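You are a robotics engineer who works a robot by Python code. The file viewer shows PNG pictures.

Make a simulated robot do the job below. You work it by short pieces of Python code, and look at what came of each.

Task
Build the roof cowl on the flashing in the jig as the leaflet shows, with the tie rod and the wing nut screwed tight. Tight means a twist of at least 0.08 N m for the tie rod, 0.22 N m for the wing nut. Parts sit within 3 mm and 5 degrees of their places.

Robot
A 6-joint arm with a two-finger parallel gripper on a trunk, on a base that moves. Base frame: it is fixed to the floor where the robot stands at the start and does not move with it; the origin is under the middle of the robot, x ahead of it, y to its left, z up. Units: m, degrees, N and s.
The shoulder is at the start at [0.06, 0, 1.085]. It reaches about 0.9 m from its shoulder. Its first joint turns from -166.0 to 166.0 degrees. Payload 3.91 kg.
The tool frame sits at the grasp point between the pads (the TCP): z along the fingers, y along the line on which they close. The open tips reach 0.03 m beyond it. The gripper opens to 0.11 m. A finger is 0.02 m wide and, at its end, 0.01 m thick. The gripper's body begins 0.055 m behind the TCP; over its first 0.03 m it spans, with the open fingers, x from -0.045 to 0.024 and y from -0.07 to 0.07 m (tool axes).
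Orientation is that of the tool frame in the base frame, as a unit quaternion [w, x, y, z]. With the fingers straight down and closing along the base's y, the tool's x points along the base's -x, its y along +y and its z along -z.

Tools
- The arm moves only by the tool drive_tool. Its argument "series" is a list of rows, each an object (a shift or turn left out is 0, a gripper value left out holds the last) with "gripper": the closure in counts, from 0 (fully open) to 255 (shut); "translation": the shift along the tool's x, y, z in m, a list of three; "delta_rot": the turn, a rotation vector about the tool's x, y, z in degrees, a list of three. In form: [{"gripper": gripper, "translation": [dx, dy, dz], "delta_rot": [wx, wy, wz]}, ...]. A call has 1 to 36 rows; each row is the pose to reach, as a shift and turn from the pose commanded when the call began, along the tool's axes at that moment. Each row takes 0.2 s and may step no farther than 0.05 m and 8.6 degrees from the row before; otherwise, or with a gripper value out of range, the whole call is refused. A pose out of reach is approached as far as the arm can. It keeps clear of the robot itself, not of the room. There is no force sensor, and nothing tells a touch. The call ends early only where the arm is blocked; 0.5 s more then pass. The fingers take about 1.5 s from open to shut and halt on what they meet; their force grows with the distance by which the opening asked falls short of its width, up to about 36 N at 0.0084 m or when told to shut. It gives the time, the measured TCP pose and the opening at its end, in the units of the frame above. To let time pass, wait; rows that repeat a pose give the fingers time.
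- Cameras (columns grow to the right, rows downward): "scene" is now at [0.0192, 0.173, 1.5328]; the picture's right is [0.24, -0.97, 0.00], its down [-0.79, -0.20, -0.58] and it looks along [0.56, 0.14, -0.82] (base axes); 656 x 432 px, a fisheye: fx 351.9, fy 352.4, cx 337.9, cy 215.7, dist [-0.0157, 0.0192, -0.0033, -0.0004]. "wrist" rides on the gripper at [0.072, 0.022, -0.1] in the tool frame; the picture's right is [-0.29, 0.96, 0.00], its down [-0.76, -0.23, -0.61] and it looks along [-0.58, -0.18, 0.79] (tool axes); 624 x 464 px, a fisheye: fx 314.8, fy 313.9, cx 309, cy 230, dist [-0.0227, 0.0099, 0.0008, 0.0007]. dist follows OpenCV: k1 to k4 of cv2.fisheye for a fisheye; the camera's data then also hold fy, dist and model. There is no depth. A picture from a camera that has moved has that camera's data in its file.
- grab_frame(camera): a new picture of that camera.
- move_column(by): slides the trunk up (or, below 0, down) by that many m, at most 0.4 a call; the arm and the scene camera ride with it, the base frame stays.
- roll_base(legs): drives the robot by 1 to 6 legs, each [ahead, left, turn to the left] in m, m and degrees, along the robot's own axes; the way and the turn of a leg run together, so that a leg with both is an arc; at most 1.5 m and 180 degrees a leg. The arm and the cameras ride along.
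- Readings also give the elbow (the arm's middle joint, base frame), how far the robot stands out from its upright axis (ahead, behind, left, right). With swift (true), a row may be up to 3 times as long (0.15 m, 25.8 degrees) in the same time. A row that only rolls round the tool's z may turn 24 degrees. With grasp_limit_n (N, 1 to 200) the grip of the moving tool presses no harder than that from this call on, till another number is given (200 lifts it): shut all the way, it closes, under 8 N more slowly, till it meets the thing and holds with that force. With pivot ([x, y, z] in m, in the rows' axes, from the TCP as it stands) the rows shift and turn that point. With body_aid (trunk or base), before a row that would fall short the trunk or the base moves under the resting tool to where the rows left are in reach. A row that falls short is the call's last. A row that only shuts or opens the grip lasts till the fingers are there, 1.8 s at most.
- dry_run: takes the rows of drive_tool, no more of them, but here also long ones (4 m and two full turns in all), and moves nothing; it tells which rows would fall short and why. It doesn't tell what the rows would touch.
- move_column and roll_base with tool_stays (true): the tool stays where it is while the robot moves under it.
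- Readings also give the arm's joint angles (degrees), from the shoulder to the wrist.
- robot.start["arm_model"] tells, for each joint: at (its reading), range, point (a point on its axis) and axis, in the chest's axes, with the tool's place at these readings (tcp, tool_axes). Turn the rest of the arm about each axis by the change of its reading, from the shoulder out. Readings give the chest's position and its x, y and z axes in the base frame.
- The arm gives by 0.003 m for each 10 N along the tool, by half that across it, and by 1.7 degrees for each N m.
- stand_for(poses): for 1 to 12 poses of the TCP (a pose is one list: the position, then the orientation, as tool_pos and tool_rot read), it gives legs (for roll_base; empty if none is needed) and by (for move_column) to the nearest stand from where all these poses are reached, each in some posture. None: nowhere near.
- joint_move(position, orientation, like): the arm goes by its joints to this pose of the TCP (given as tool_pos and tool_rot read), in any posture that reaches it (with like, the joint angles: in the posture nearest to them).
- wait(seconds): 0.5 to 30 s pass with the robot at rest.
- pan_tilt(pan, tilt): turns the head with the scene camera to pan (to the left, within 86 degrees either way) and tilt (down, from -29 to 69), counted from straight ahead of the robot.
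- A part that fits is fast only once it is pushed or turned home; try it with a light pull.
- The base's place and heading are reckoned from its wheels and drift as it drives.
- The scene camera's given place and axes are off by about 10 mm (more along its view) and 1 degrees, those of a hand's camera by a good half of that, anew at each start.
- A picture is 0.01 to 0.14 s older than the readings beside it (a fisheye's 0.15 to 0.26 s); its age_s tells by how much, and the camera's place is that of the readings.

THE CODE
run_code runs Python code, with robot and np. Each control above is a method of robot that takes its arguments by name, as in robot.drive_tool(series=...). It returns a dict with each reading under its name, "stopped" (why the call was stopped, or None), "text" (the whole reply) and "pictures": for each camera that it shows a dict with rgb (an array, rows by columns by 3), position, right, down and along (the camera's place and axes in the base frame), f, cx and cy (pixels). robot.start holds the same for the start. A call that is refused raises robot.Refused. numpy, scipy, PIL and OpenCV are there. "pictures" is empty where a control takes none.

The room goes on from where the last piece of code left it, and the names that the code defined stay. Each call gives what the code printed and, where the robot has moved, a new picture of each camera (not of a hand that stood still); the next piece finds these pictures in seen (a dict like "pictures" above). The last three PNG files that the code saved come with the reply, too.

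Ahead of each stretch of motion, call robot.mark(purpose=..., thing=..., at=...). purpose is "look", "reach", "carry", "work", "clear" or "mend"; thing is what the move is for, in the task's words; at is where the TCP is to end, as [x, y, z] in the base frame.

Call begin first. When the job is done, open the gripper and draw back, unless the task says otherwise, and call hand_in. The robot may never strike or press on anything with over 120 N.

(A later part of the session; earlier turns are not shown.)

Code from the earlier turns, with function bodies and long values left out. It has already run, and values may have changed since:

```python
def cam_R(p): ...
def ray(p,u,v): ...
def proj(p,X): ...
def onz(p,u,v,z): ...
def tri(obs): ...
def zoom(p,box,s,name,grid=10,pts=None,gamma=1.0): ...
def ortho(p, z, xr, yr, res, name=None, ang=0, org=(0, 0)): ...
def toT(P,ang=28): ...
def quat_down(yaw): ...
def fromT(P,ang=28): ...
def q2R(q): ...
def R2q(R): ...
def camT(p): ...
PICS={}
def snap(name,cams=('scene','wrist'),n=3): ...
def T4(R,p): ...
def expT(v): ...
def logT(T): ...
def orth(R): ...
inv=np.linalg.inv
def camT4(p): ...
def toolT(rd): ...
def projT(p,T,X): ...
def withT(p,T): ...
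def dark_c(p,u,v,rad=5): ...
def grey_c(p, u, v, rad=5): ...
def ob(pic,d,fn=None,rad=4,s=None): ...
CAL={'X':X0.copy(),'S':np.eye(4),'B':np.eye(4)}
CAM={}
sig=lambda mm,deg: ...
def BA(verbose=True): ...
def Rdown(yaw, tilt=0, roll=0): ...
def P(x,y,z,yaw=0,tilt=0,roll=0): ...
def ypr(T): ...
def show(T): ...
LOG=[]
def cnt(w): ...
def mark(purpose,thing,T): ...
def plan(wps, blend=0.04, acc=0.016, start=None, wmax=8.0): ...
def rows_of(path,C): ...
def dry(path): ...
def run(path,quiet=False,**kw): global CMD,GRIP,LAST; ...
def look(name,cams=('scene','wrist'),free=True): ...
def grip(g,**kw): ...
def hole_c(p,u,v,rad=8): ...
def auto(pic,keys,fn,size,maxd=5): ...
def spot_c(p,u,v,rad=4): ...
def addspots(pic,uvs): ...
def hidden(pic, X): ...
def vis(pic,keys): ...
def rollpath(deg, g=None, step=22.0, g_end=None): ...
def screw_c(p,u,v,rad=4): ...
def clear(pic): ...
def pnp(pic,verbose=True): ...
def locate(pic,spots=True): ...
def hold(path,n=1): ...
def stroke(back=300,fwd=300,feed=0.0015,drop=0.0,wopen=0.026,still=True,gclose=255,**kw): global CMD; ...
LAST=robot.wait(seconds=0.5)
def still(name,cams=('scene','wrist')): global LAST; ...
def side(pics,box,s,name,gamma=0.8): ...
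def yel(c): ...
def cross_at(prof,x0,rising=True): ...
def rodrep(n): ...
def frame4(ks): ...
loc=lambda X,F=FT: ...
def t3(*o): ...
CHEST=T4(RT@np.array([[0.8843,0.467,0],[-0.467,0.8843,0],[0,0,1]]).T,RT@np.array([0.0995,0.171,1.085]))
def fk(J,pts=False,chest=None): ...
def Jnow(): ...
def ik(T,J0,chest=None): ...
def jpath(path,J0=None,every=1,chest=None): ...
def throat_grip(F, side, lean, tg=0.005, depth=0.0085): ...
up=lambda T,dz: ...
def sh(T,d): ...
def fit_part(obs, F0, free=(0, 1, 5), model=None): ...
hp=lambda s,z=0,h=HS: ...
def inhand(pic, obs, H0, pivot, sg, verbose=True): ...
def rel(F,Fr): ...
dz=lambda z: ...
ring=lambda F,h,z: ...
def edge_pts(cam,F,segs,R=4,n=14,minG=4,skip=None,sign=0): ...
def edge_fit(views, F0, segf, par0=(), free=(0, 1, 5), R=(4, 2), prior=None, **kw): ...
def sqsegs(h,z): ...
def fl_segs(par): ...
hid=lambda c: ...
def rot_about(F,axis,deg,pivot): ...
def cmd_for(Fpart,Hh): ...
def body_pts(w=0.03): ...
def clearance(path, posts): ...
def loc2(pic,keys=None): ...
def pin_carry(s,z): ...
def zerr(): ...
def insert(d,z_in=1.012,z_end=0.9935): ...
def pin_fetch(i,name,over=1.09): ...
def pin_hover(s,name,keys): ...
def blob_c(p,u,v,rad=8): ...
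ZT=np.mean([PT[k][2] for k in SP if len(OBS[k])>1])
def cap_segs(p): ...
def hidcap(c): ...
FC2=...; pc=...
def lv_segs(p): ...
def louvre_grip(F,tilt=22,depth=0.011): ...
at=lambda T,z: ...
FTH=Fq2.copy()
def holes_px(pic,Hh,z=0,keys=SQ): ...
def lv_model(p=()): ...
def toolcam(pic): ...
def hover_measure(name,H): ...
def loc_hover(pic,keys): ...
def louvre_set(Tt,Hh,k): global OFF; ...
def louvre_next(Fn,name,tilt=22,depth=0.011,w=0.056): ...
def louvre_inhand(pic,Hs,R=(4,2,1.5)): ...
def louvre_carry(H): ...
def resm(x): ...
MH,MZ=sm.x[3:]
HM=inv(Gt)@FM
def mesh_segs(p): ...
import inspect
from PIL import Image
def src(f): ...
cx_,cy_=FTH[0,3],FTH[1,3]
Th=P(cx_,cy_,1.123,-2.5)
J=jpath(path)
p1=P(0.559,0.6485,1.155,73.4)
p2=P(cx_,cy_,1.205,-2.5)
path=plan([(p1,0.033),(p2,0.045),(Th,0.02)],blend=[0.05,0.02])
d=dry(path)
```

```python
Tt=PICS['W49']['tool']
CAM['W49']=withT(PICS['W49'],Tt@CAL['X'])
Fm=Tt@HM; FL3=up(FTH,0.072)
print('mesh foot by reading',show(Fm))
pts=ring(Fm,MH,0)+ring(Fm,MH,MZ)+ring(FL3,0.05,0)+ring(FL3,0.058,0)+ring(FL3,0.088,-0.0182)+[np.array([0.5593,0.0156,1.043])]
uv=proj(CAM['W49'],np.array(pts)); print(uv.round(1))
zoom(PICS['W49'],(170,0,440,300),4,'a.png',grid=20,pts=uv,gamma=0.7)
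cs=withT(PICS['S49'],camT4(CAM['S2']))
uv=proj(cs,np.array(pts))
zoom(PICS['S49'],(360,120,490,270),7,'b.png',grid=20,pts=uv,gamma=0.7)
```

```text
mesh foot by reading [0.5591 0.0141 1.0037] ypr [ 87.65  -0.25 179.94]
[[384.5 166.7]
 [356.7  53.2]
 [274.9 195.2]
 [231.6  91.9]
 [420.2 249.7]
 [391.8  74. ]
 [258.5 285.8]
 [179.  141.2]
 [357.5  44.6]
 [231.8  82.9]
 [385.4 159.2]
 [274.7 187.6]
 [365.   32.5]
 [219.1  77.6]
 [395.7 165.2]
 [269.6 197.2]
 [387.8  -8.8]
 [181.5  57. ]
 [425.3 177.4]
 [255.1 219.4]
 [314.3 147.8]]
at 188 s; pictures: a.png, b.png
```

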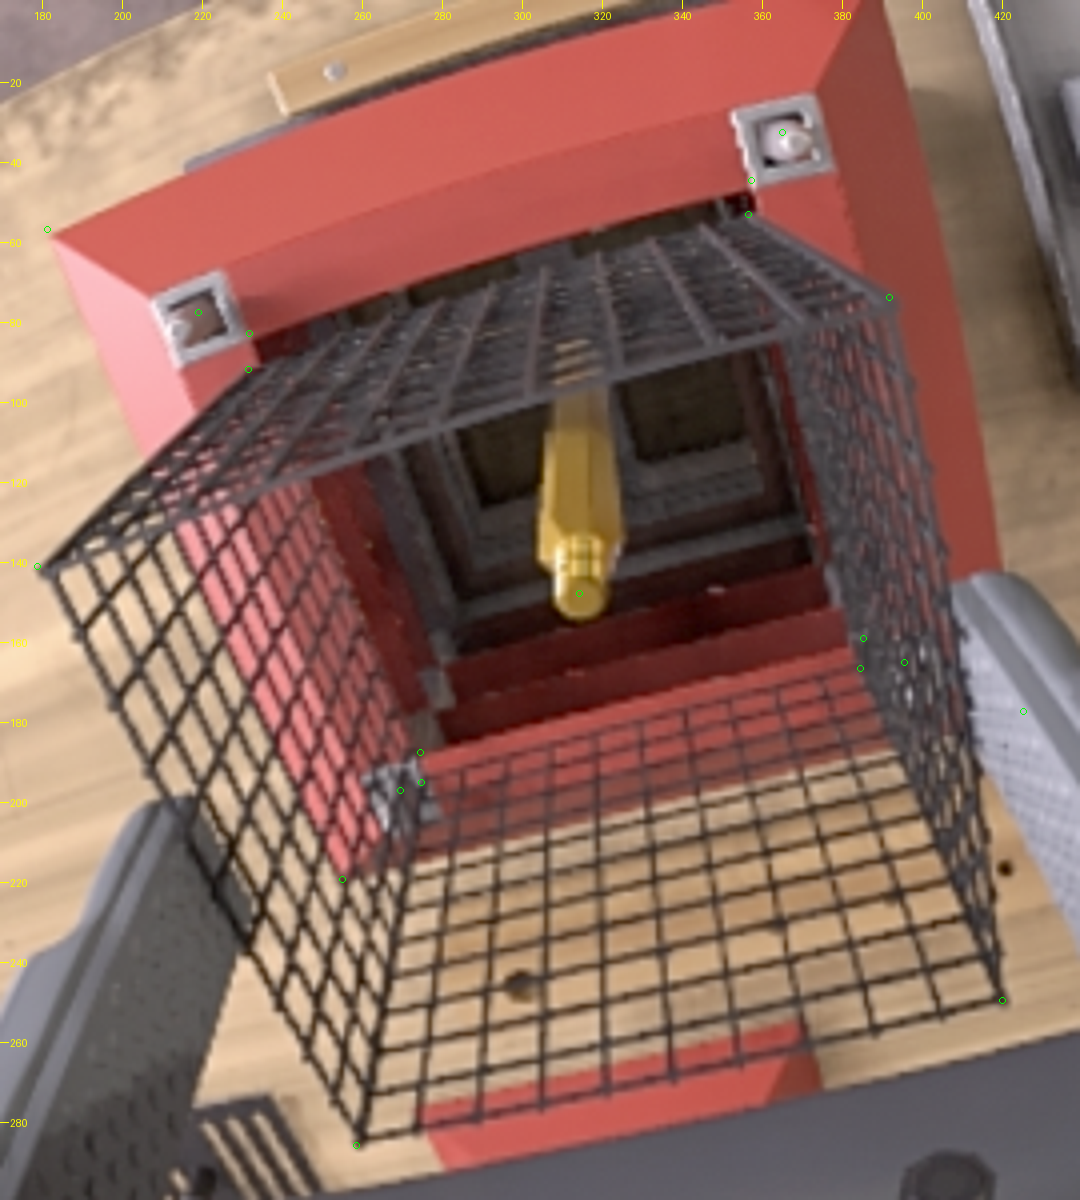

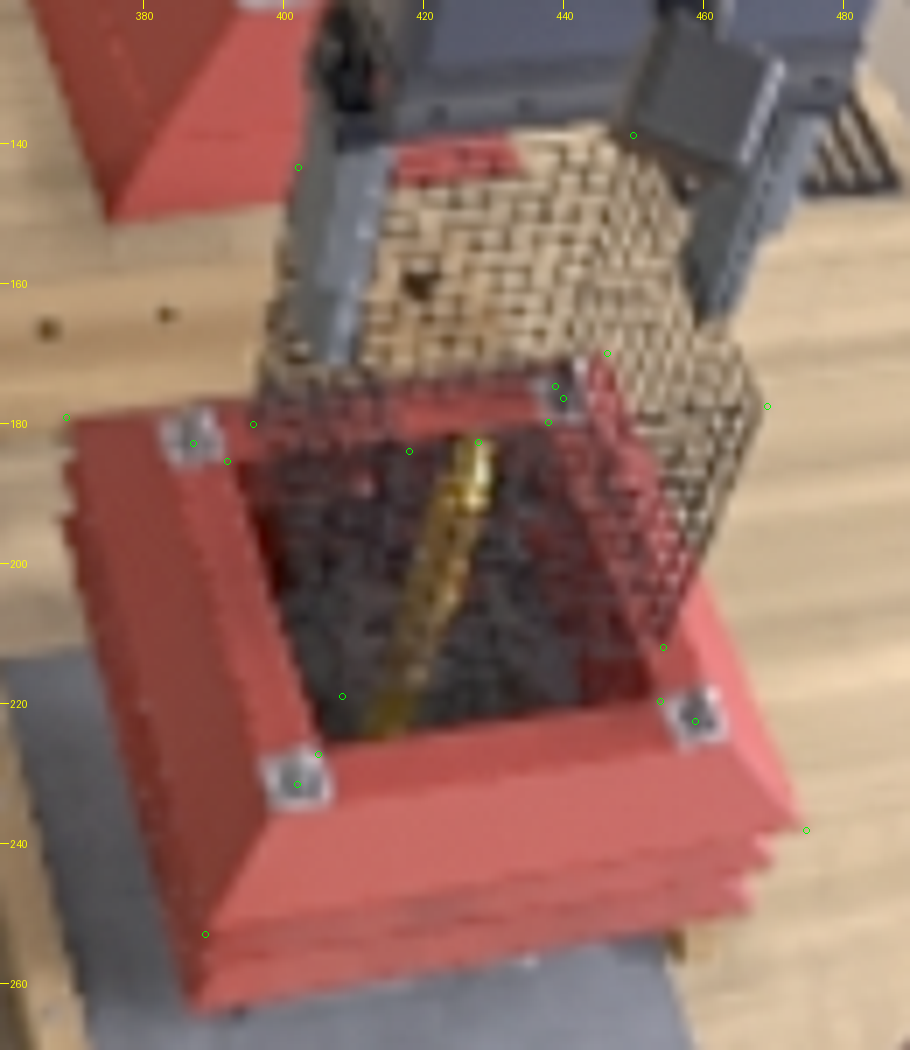

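```python
Ta=P(cx_,cy_,1.095,-2.55); Tb=P(cx_,cy_,1.040,-2.55); Tc=P(cx_,cy_,1.0170,-2.55)
path=plan([(Ta,0.010),(Tb,0.012),(Tc,0.006)],blend=0.005)
run(path,grasp_limit_n=10)
still('50')
Tt=PICS['W50']['tool']; CAM['W50']=withT(PICS['W50'],Tt@CAL['X'])
Fm=Tt@HM; print('mesh foot by reading',show(Fm), zerr())
pts=ring(Fm,MH,0)+ring(Fm,MH,MZ)+ring(FL3,0.05,0)+ring(FL3,0.058,0)+ring(FL3,0.088,-0.0182)+[np.array([0.5593,0.0156,1.043])]
uv=proj(CAM['W50'],np.array(pts))
zoom(PICS['W50'],(110,0,500,330),3,'a.png',grid=20,pts=uv,gamma=0.7)
uv=proj(cs,np.array(pts))
zoom(PICS['S50'],(360,120,490,270),7,'b.png',grid=20,pts=uv,gamma=0.7)
```

```text
t 191.4 rows 12 cmd [0.5587 0.0144 1.017 ] ypr [-2.55 -0.    0.  ] err mm [0.6 1.2 2.8] deg [-0.19  0.17 -0.16] w 0.0927 J [14.7, 18.1, 0.0, 106.9, -0.3, 55.1, -12.0] trunk 0.065 
cam-read err mm [ 1.7 -0.7  0.9] [-0.26 -0.1  -0.1 ]
mesh foot by reading [0.559  0.0153 0.8987] ypr [  87.29   -0.2  -179.84] 2.9000000000001247
at 192 s; pictures: scene, wrist, a.png, b.png
```

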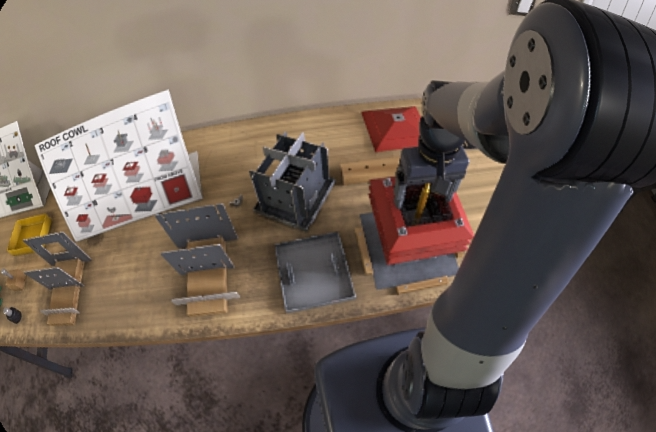

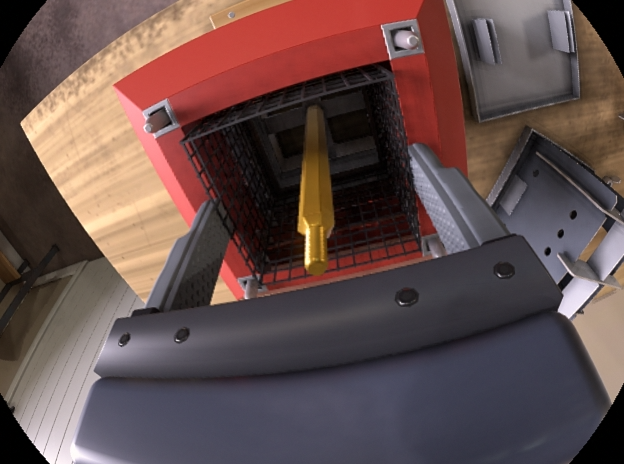

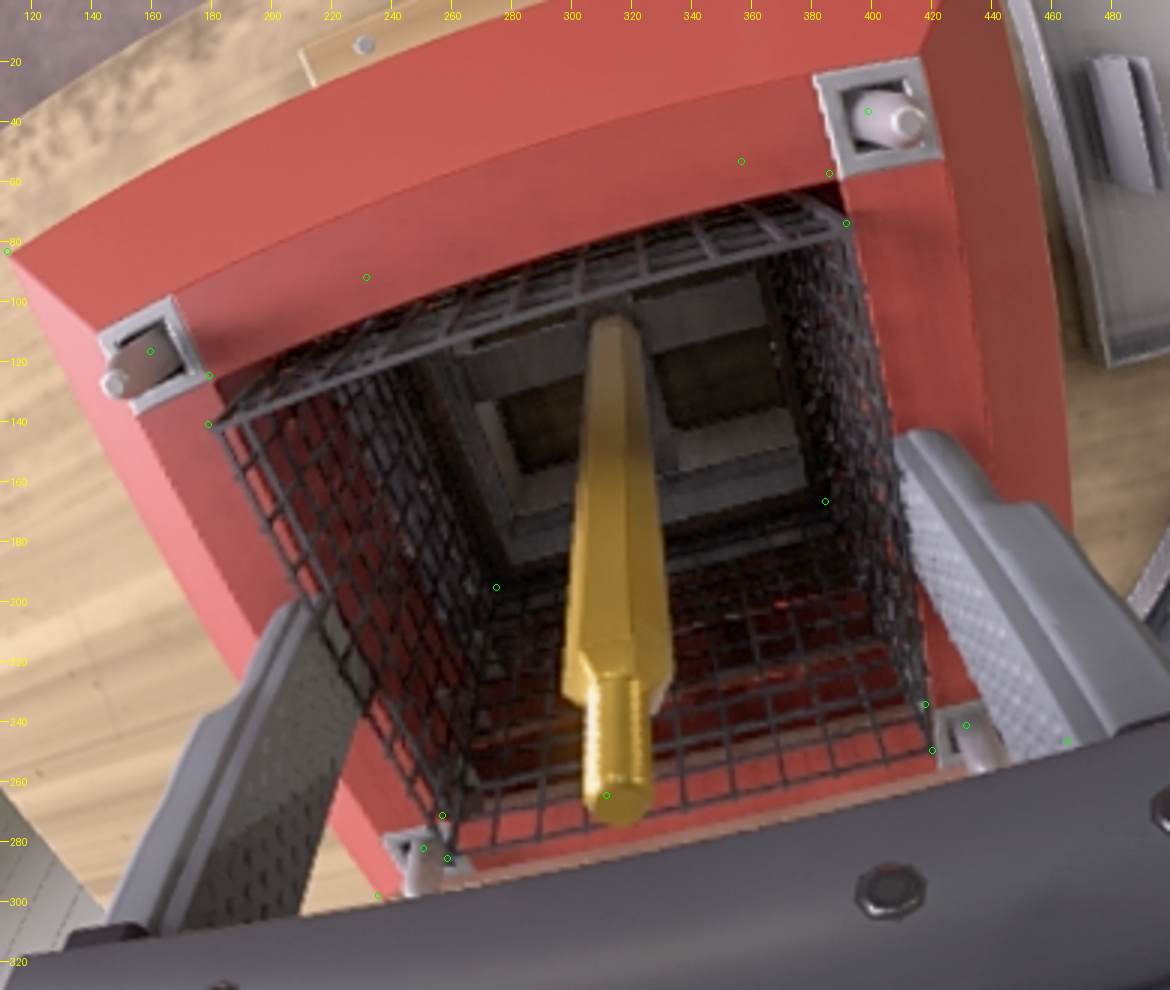

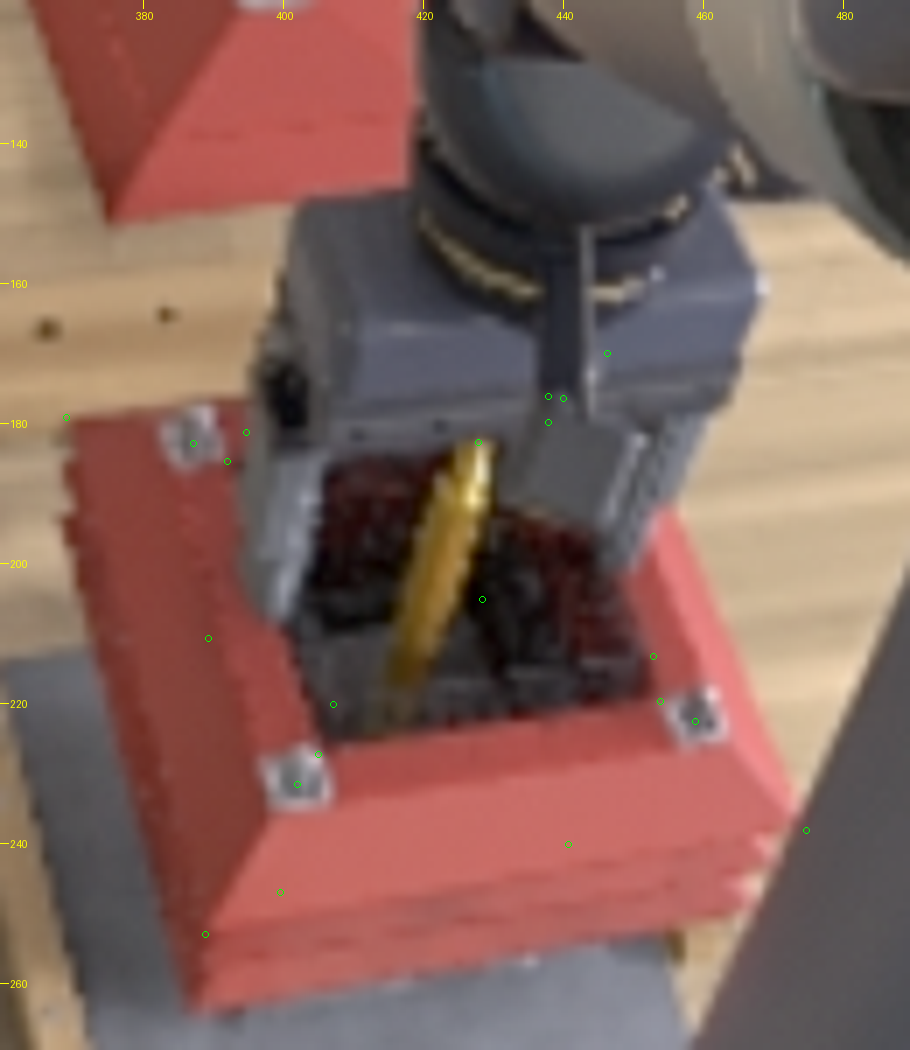

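```python
def lv_near(p=()):
    S=[]
    for s in ['nl','nr']:
        c=np.array(hp(s)); S+=[(c+np.array(a),c+np.array(b)) for a,b in sqsegs(0.008,0)]
    S.append(([-0.05,0.045,0],[-0.05,-0.045,0]))
    S.append(([-0.088,0.03,-0.0182],[-0.088,-0.088,-0.0182])); S.append(([-0.088,-0.088,-0.0182],[0.0,-0.088,-0.0182])); S.append(([-0.04,0.088,-0.0182],[0.02,0.088,-0.0182]))
    return S
Fx,_,D=edge_fit([(CAM['W50'],None)],FL3,lv_near,free=(0,1,2,5),R=(5,3,2))
Ttrue=FL3@inv(Fx)@Tt
print('true tool',show(Ttrue),'foot',show(Ttrue@HM))
```

```text
edge fit [0.5596 0.0154 0.9849] rpy [ 0.    0.   -2.49] par [] n 164 inl 113 med 0.32
true tool [0.5585 0.0148 1.018 ] ypr [-2.73 -0.16 -0.2 ] foot [0.5581 0.0144 0.8968] ypr [  87.27   -0.2  -179.84]
at 192 s; pictures: none, as the robot has not moved
```

```python
import json
am=robot.start['arm_model']; print(json.dumps(am)[:1500])
print(LAST['text'])
print(FC2, pc)
zoom(PICS['S48'],(340,60,656,280),4,'a.png',grid=20,gamma=0.8)
# which wrist pictures see the cap, and how near
for k in PICS:
    if k[0]=='W':
        c=CAM.get(k); 
        if c is None: continue
        C=camT4(c)[:3,3]; uv=proj(c,np.array([FC2[:3,3]+[0,0,0.03]]))[0]
        print(k,C.round(2),uv.round(0),round(np.linalg.norm(C-FC2[:3,3]),2),end=' | ')
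```

```text
{"at": [0.86, 11.01, 0.0, 102.06, 0.0, 66.94, -0.87], "range": [[-164.0, 164.0], [-84.0, 118.0], [0.0, 0.0], [2.0, 152.0], [-164.0, 164.0], [-115.0, 115.0], [-172.0, 172.0]], "point": [[0.0597, -0.0004, -0.1654], [0.0597, -0.0005, 0.0002], [0.0805, -0.0008, 0.1074], [0.0996, -0.0013, 0.3632], [0.1868, -0.0025, 0.2935], [0.397, -0.0057, 0.2041], [0.397, -0.0056, 0.1341]], "axis": [[0.0003, 0.0004, -1.0], [0.0151, 0.9999, 0.0005], [0.0, 0.0, 0.0], [0.0151, 0.9999, 0.0005], [0.9201, -0.0137, -0.3916], [0.0151, 0.9999, 0.0004], [0.0002, 0.0004, -1.0]], "slides": [false, false, false, false, false, false, false], "tcp": [0.397, -0.0056, -0.0009], "tool_axes": [[-1.0, 0.0, -0.0002], [0.0, 1.0, 0.0004], [0.0002, 0.0004, -1.0]]}
t: 191.9
tool_pos: [0.4865, 0.2765, 1.0199]
tool_rot: [-0.001, -0.219, 0.976, -0.002]
grip_width: 0.0927
joint angles: [14.7, 18.1, 0.0, 106.8, -0.3, 55.1, -12.0]
elbow: [0.2355, 0.2163, 1.4404]
trunk travel left (down, up): [-0.525, 0.065]
robot x, y, heading: [0.1016, 0.1683, 27.8]
stands out: [0.444, 0.296, 0.296, 0.296]
chest position: [0.0997, 0.1705, 1.0852]
chest axes: [[0.8842, 0.467, -0.0004], [-0.467, 0.8842, -0.0003], [0.0002, 0.0004, 1.0]]
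head pan, tilt: [-10.0, 56.1]
[[ 0.9997  0.0226  0.      0.9471]
 [-0.0226  0.9997  0.     -0.0766]
 [ 0.      0.      1.      0.8234]
 [ 0.      0.      0.      1.    ]] [0.0919 0.066  0.015  0.0163 0.0389]
W0 [ 0.3  -0.14  1.19] [550. 293.] 0.75 | W2 [0.49 0.12 1.19] [283. 333.] 0.61 | W3 [ 0.71 -0.06  1.16] [357. 229.] 0.41 | W4 [ 0.71 -0.06  1.08] [370. 280.] 0.35 | W5 [ 0.71 -0.06  1.08] [369. 282.] 0.35 | W6 [ 0.6  -0.04  1.14] [  64. -134.] 0.47 | W7 [ 0.61 -0.04  1.11] [  49. -143.] 0.45 | W8 [ 0.63 -0.01  1.11] [ 264. -277.] 0.43 | W9 [ 0.63 -0.    1.11] [ 304. -278.] 0.43 | W10 [ 0.63 -0.01  1.1 ] [ 261. -274.] 0.43 | W11 [ 0.63 -0.01  1.1 ] [ 263. -274.] 0.43 | W12 [ 0.63 -0.01  1.1 ] [ 262. -275.] 0.43 | W13 [ 0.63 -0.01  1.1 ] [ 262. -278.] 0.43 | W14 [ 0.63 -0.01  1.1 ] [ 259. -275.] 0.43 | W15 [ 0.51 -0.14  1.08] [466. 486.] 0.51 | W16 [ 0.49 -0.19  1.06] [508. 490.] 0.53 | W17 [ 0.49 -0.19  1.05] [513. 494.] 0.52 | W18 [ 0.49 -0.19  1.08] [506. 477.] 0.54 | W19 [0.55 0.1  1.1 ] [302. 479.] 0.51 | W20 [0.56 0.1  1.05] [305. 506.] 0.49 | W21 [ 0.71 -0.    1.08] [321. 293.] 0.36 | W22 [ 0.71 -0.    1.04] [323. 324.] 0.33 | W23 [ 0.43 -0.02  1.13] [376. 361.] 0.61 | W24 [ 0.43 -0.02  1.1 ] [377. 377.] 0.59 | W25 [0.71 0.13 1.04] [205. 339.] 0.38 | W26 [0.44 0.1  1.14] [314. 370.] 0.63 | W27 [0.71 0.04 1.04] [279. 329.] 0.34 | W28 [ 0.54 -0.02  1.14] [366. 327.] 0.51 | W29 [0.71 0.09 1.04] [240. 335.] 0.36 | W30 [0.55 0.09 1.14] [295. 339.] 0.53 | W31 [0.56 0.01 1.2 ] [326. 299.] 0.54 | W32 [ 0.62 -0.33  1.03] [508. 266.] 0.46 | W33 [ 0.62 -0.32  1.  ] [517. 284.] 0.44 | W34 [ 0.61 -0.3   1.04] [489. 276.] 0.46 | W35 [ 0.48 -0.07  1.14] [345. 356.] 0.56 | W36 [ 0.48 -0.08  1.05] [368. 398.] 0.51 | W37 [ 0.62 -0.32  1.  ] [519. 277.] 0.45 | W38 [ 0.62 -0.32  0.98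] [528. 294.] 0.44 | W39 [ 0.48 -0.08  1.14] [344. 356.] 0.56 | W40 [ 0.48 -0.08  1.07] [362. 386.] 0.52 | W41 [ 0.62 -0.28  0.98] [560. 323.] 0.42 | W42 [ 0.62 -0.28  0.96] [570. 341.] 0.41 | W43 [ 0.62 -0.28  0.98] [559. 329.] 0.41 | W44 [ 0.49 -0.04  1.14] [368. 344.] 0.56 | W45 [ 0.49 -0.04  1.1 ] [373. 364.] 0.54 | W46 [0.52 0.59 1.09] [-144.   -8.] 0.83 | W47 [0.52 0.59 1.04] [-166.   -8.] 0.82 | W48 [0.52 0.59 1.04] [-166.   -8.] 0.82 | W49 [0.49 0.04 1.23] [335. 310.] 0.62 | W50 [0.49 0.04 1.12] [338. 358.] 0.56 |
at 192 s; pictures: a.png
```

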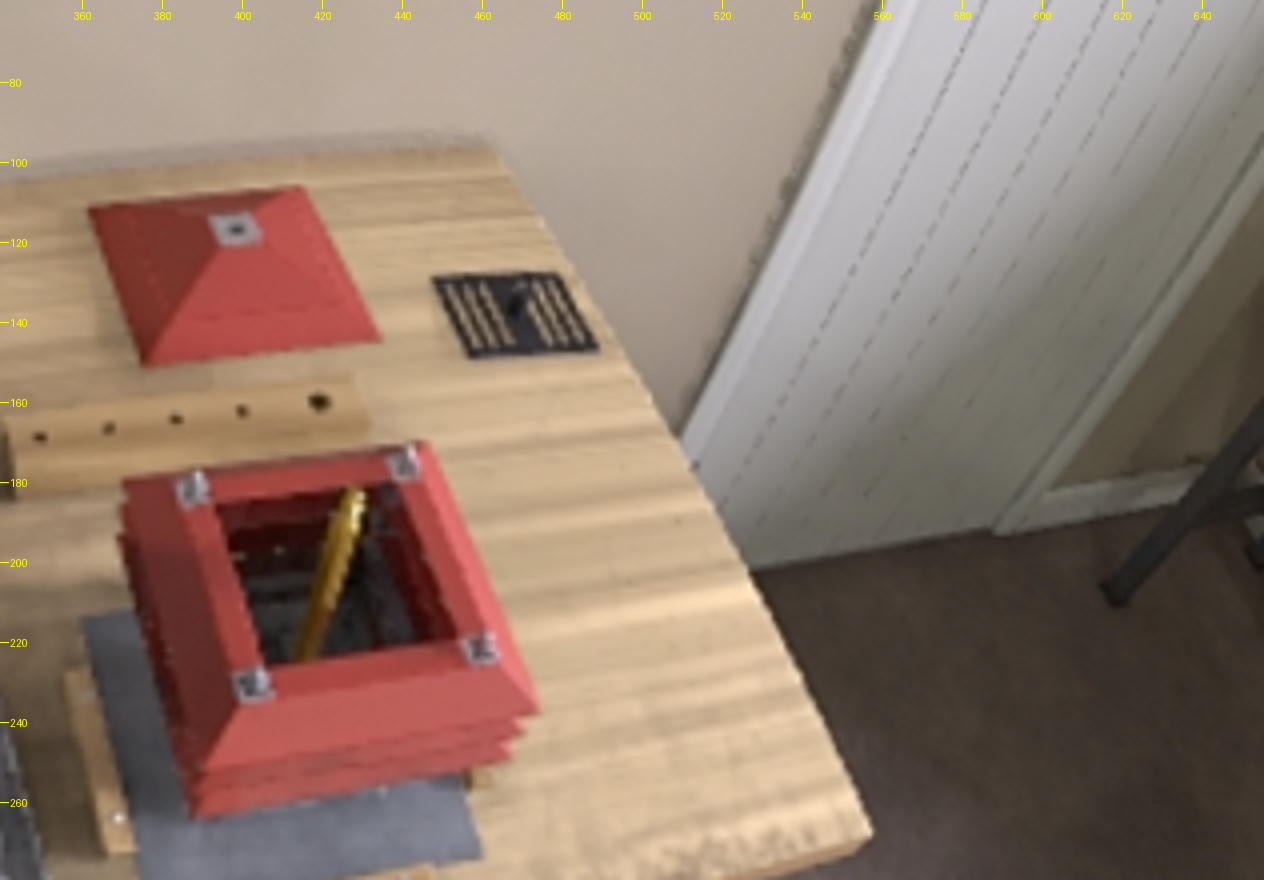

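```python
cs=withT(PICS['S48'],camT4(CAM['S2']))
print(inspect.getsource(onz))
for nm,uv,z in [('back edge R',(463,96),ZT),('back edge',(440,96.5),ZT),('back edge',(400,99.5),ZT),('back edge',(345,105),ZT),('door bottom',(530,202),0),('door bottom',(585,191.5),0),('frame foot',(589,193.5),0),('skirting foot',(605,191),0),('skirting foot',(635,186),0),('grate',(447.5,128),ZT+.003),('grate',(479,127.5),ZT+.003),('grate',(489,147),ZT+.003),('grate',(457,149),ZT+.003),('front corner',(557.5,267),ZT)]:
    print(nm,uv,np.round(onz(cs,uv,z),3))
Image.fromarray(PICS['W3']['rgb']).resize((1248,928),Image.LANCZOS).save('a.png')
Image.fromarray(PICS['W32']['rgb']).resize((1248,928),Image.LANCZOS).save('b.png')
```

```text
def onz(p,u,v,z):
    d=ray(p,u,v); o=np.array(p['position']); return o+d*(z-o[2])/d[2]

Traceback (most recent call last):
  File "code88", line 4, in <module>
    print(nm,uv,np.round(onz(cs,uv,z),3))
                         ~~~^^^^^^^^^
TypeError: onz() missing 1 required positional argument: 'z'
at 192 s; pictures: none, as the robot has not moved
```

```python
for nm,uv,z in [('back edge R',(463,96),ZT),('back edge',(440,96.5),ZT),('back edge',(400,99.5),ZT),('back edge',(345,105),ZT),('door bottom',(530,202),0),('door bottom',(585,191.5),0),('frame foot',(589,193.5),0),('skirting foot',(605,191),0),('skirting foot',(635,186),0),('grate',(447.5,128),ZT+.003),('grate',(479,127.5),ZT+.003),('grate',(489,147),ZT+.003),('grate',(457,149),ZT+.003),('front corner',(557.5,267),ZT)]:
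    print(nm,uv,np.round(onz(cs,*uv,z),3))
Image.fromarray(PICS['W3']['rgb']).resize((1248,928),Image.LANCZOS).save('a.png')
Image.fromarray(PICS['W32']['rgb']).resize((1248,928),Image.LANCZOS).save('b.png')
```

```text
back edge R (463, 96) [ 1.073 -0.37   0.819]
back edge (440, 96.5) [ 1.078 -0.281  0.819]
back edge (400, 99.5) [ 1.08  -0.133  0.819]
back edge (345, 105) [1.084 0.053 0.819]
door bottom (530, 202) [ 1.063 -1.084  0.   ]
door bottom (585, 191.5) [ 1.053 -1.588  0.   ]
frame foot (589, 193.5) [ 1.031 -1.614  0.   ]
skirting foot (605, 191) [ 1.022 -1.79   0.   ]
skirting foot (635, 186) [ 1.004 -2.175  0.   ]
grate (447.5, 128) [ 0.917 -0.236  0.822]
grate (479, 127.5) [ 0.905 -0.346  0.822]
grate (489, 147) [ 0.818 -0.338  0.822]
grate (457, 149) [ 0.825 -0.227  0.822]
front corner (557.5, 267) [ 0.401 -0.351  0.819]
at 192 s; pictures: a.png, b.png
```

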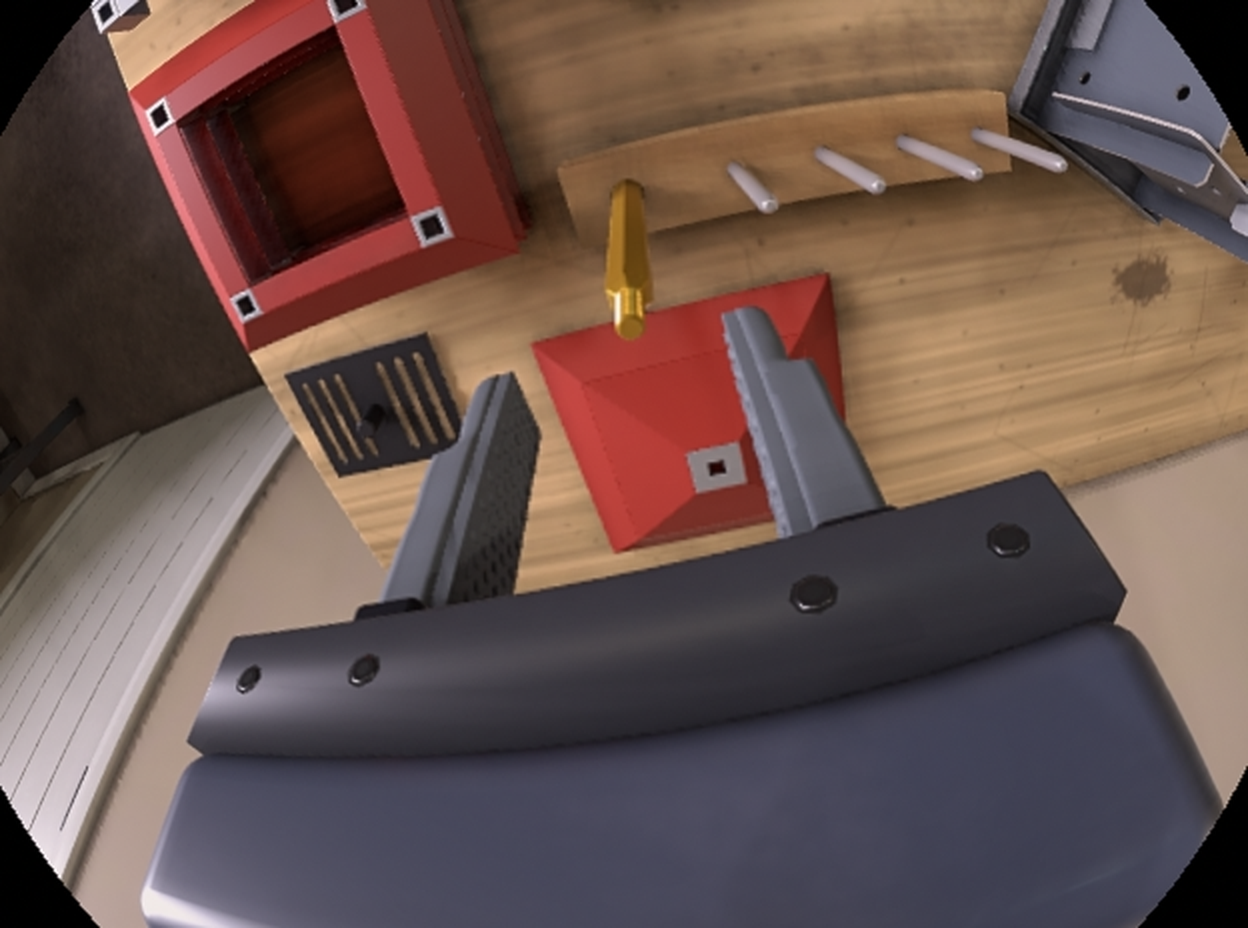

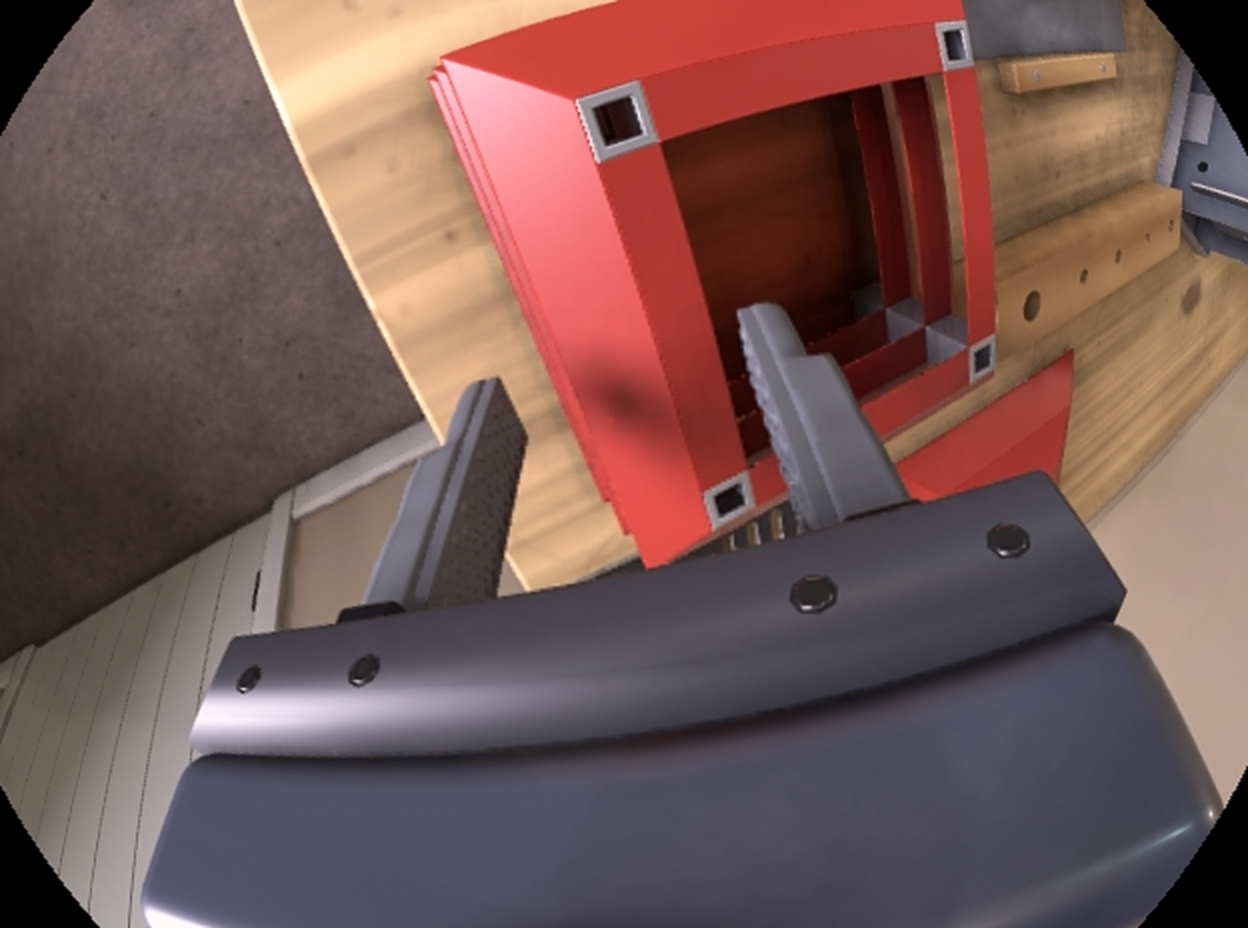

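```python
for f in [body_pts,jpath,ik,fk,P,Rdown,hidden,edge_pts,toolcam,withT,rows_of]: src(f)
print(CHEST)
c=toolcam(PICS['W3']) if len(inspect.signature(toolcam).parameters)==1 else None
w3=[r for C_,M_,r in LOG][:3]; print([ (r['t'],r['grip_width']) for C_,M_,r in LOG][:6])
zoom(PICS['W48'],(395,130,500,265),8,'a.png',grid=10,gamma=0.8)
zoom(PICS['W3'],(345,140,455,280),8,'b.png',grid=10,gamma=0.8)
```

```text
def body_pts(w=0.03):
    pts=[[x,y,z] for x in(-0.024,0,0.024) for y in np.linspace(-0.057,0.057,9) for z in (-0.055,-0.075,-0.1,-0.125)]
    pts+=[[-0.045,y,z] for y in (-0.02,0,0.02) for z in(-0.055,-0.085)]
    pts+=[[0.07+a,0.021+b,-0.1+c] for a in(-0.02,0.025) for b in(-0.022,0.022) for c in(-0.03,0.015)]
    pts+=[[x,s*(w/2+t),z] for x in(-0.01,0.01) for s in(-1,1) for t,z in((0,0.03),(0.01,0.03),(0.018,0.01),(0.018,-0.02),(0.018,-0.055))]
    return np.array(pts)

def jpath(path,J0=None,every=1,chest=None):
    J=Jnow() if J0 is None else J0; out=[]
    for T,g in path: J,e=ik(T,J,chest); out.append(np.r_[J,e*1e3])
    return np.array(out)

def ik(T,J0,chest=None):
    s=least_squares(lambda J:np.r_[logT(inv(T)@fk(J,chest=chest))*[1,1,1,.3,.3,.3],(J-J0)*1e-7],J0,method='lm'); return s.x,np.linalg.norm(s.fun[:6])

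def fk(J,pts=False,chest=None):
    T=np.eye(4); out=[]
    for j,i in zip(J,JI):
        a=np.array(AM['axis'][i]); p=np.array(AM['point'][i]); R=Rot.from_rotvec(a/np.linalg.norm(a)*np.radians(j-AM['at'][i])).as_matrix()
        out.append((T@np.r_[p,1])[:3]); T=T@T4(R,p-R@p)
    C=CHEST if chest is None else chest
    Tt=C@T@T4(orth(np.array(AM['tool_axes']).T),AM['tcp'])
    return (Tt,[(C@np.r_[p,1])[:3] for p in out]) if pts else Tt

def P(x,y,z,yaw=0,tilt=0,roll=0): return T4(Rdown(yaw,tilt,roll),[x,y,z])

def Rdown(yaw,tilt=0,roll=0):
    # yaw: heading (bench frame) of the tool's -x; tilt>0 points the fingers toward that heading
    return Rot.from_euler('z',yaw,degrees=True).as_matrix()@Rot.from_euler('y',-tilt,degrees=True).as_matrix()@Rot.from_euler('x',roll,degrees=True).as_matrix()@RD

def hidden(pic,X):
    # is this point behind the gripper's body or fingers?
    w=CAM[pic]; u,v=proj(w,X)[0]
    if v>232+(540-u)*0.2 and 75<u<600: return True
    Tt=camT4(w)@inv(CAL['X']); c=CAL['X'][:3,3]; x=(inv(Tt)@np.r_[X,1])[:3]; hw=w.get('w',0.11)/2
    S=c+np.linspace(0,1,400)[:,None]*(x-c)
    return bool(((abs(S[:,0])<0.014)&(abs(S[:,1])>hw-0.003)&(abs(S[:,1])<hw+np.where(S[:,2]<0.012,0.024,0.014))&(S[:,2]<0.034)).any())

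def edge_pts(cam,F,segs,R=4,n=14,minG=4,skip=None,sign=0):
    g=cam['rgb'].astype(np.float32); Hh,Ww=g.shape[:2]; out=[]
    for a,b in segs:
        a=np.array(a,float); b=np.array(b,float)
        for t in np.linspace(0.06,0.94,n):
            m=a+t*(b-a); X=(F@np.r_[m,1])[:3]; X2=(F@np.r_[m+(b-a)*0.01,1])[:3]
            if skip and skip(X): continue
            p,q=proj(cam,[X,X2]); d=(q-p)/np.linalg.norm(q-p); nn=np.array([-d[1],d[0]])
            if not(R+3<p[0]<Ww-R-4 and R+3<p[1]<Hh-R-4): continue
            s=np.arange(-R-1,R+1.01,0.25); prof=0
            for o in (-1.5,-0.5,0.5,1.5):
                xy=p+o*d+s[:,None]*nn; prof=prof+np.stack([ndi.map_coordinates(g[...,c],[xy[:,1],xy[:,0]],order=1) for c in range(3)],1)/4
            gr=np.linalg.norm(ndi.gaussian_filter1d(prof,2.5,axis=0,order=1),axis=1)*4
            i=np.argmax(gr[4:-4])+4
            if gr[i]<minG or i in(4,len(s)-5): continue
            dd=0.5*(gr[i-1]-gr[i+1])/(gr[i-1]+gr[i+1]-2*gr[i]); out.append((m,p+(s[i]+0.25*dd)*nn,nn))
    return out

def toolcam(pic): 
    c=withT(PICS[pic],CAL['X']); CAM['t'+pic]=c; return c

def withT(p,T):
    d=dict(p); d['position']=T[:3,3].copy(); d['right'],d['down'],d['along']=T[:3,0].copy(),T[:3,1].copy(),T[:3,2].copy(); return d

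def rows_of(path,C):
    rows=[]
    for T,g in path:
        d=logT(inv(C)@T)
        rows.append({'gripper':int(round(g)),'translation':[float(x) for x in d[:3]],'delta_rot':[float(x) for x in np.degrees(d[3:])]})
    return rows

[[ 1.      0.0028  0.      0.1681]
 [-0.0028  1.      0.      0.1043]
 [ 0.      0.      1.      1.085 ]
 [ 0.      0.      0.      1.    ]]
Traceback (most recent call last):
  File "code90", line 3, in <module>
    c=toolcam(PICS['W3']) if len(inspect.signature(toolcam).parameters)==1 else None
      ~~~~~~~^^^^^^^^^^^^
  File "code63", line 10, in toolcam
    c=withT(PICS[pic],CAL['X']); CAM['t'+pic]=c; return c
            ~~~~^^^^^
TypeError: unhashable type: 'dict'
at 192 s; pictures: none, as the robot has not moved
```

```python
def fing_pts(w,s=1):
    return np.array([[x,s*(w/2+t),z] for x in(0.01,) for t,z in((0,0.03),(0.003,0.03),(0.01,0.03),(0.01,0.01),(0.01,0.005),(0.018,0.005),(0.018,0.01),(0.018,-0.02),(0.018,-0.055),(0,0.0),(0,-0.03))]+[[-0.01,s*w/2,0.03]])
c=toolcam('W48'); w=0.0927
zoom(PICS['W48'],(395,130,525,265),8,'a.png',grid=10,pts=proj(c,fing_pts(w)),gamma=0.8)
zoom(PICS['W48'],(130,185,260,320),8,'c.png',grid=10,pts=proj(c,fing_pts(w,-1)),gamma=0.8)
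print(PICS['W3'].get('w'),PICS['W32'].get('w'))
c=toolcam('W32'); w=PICS['W32'].get('w',0.06)
zoom(PICS['W32'],(345,140,475,275),8,'b.png',grid=10,pts=proj(c,fing_pts(w)),gamma=0.8)
```

```text
0.0496 0.0571
at 192 s; pictures: a.png, c.png, b.png
```

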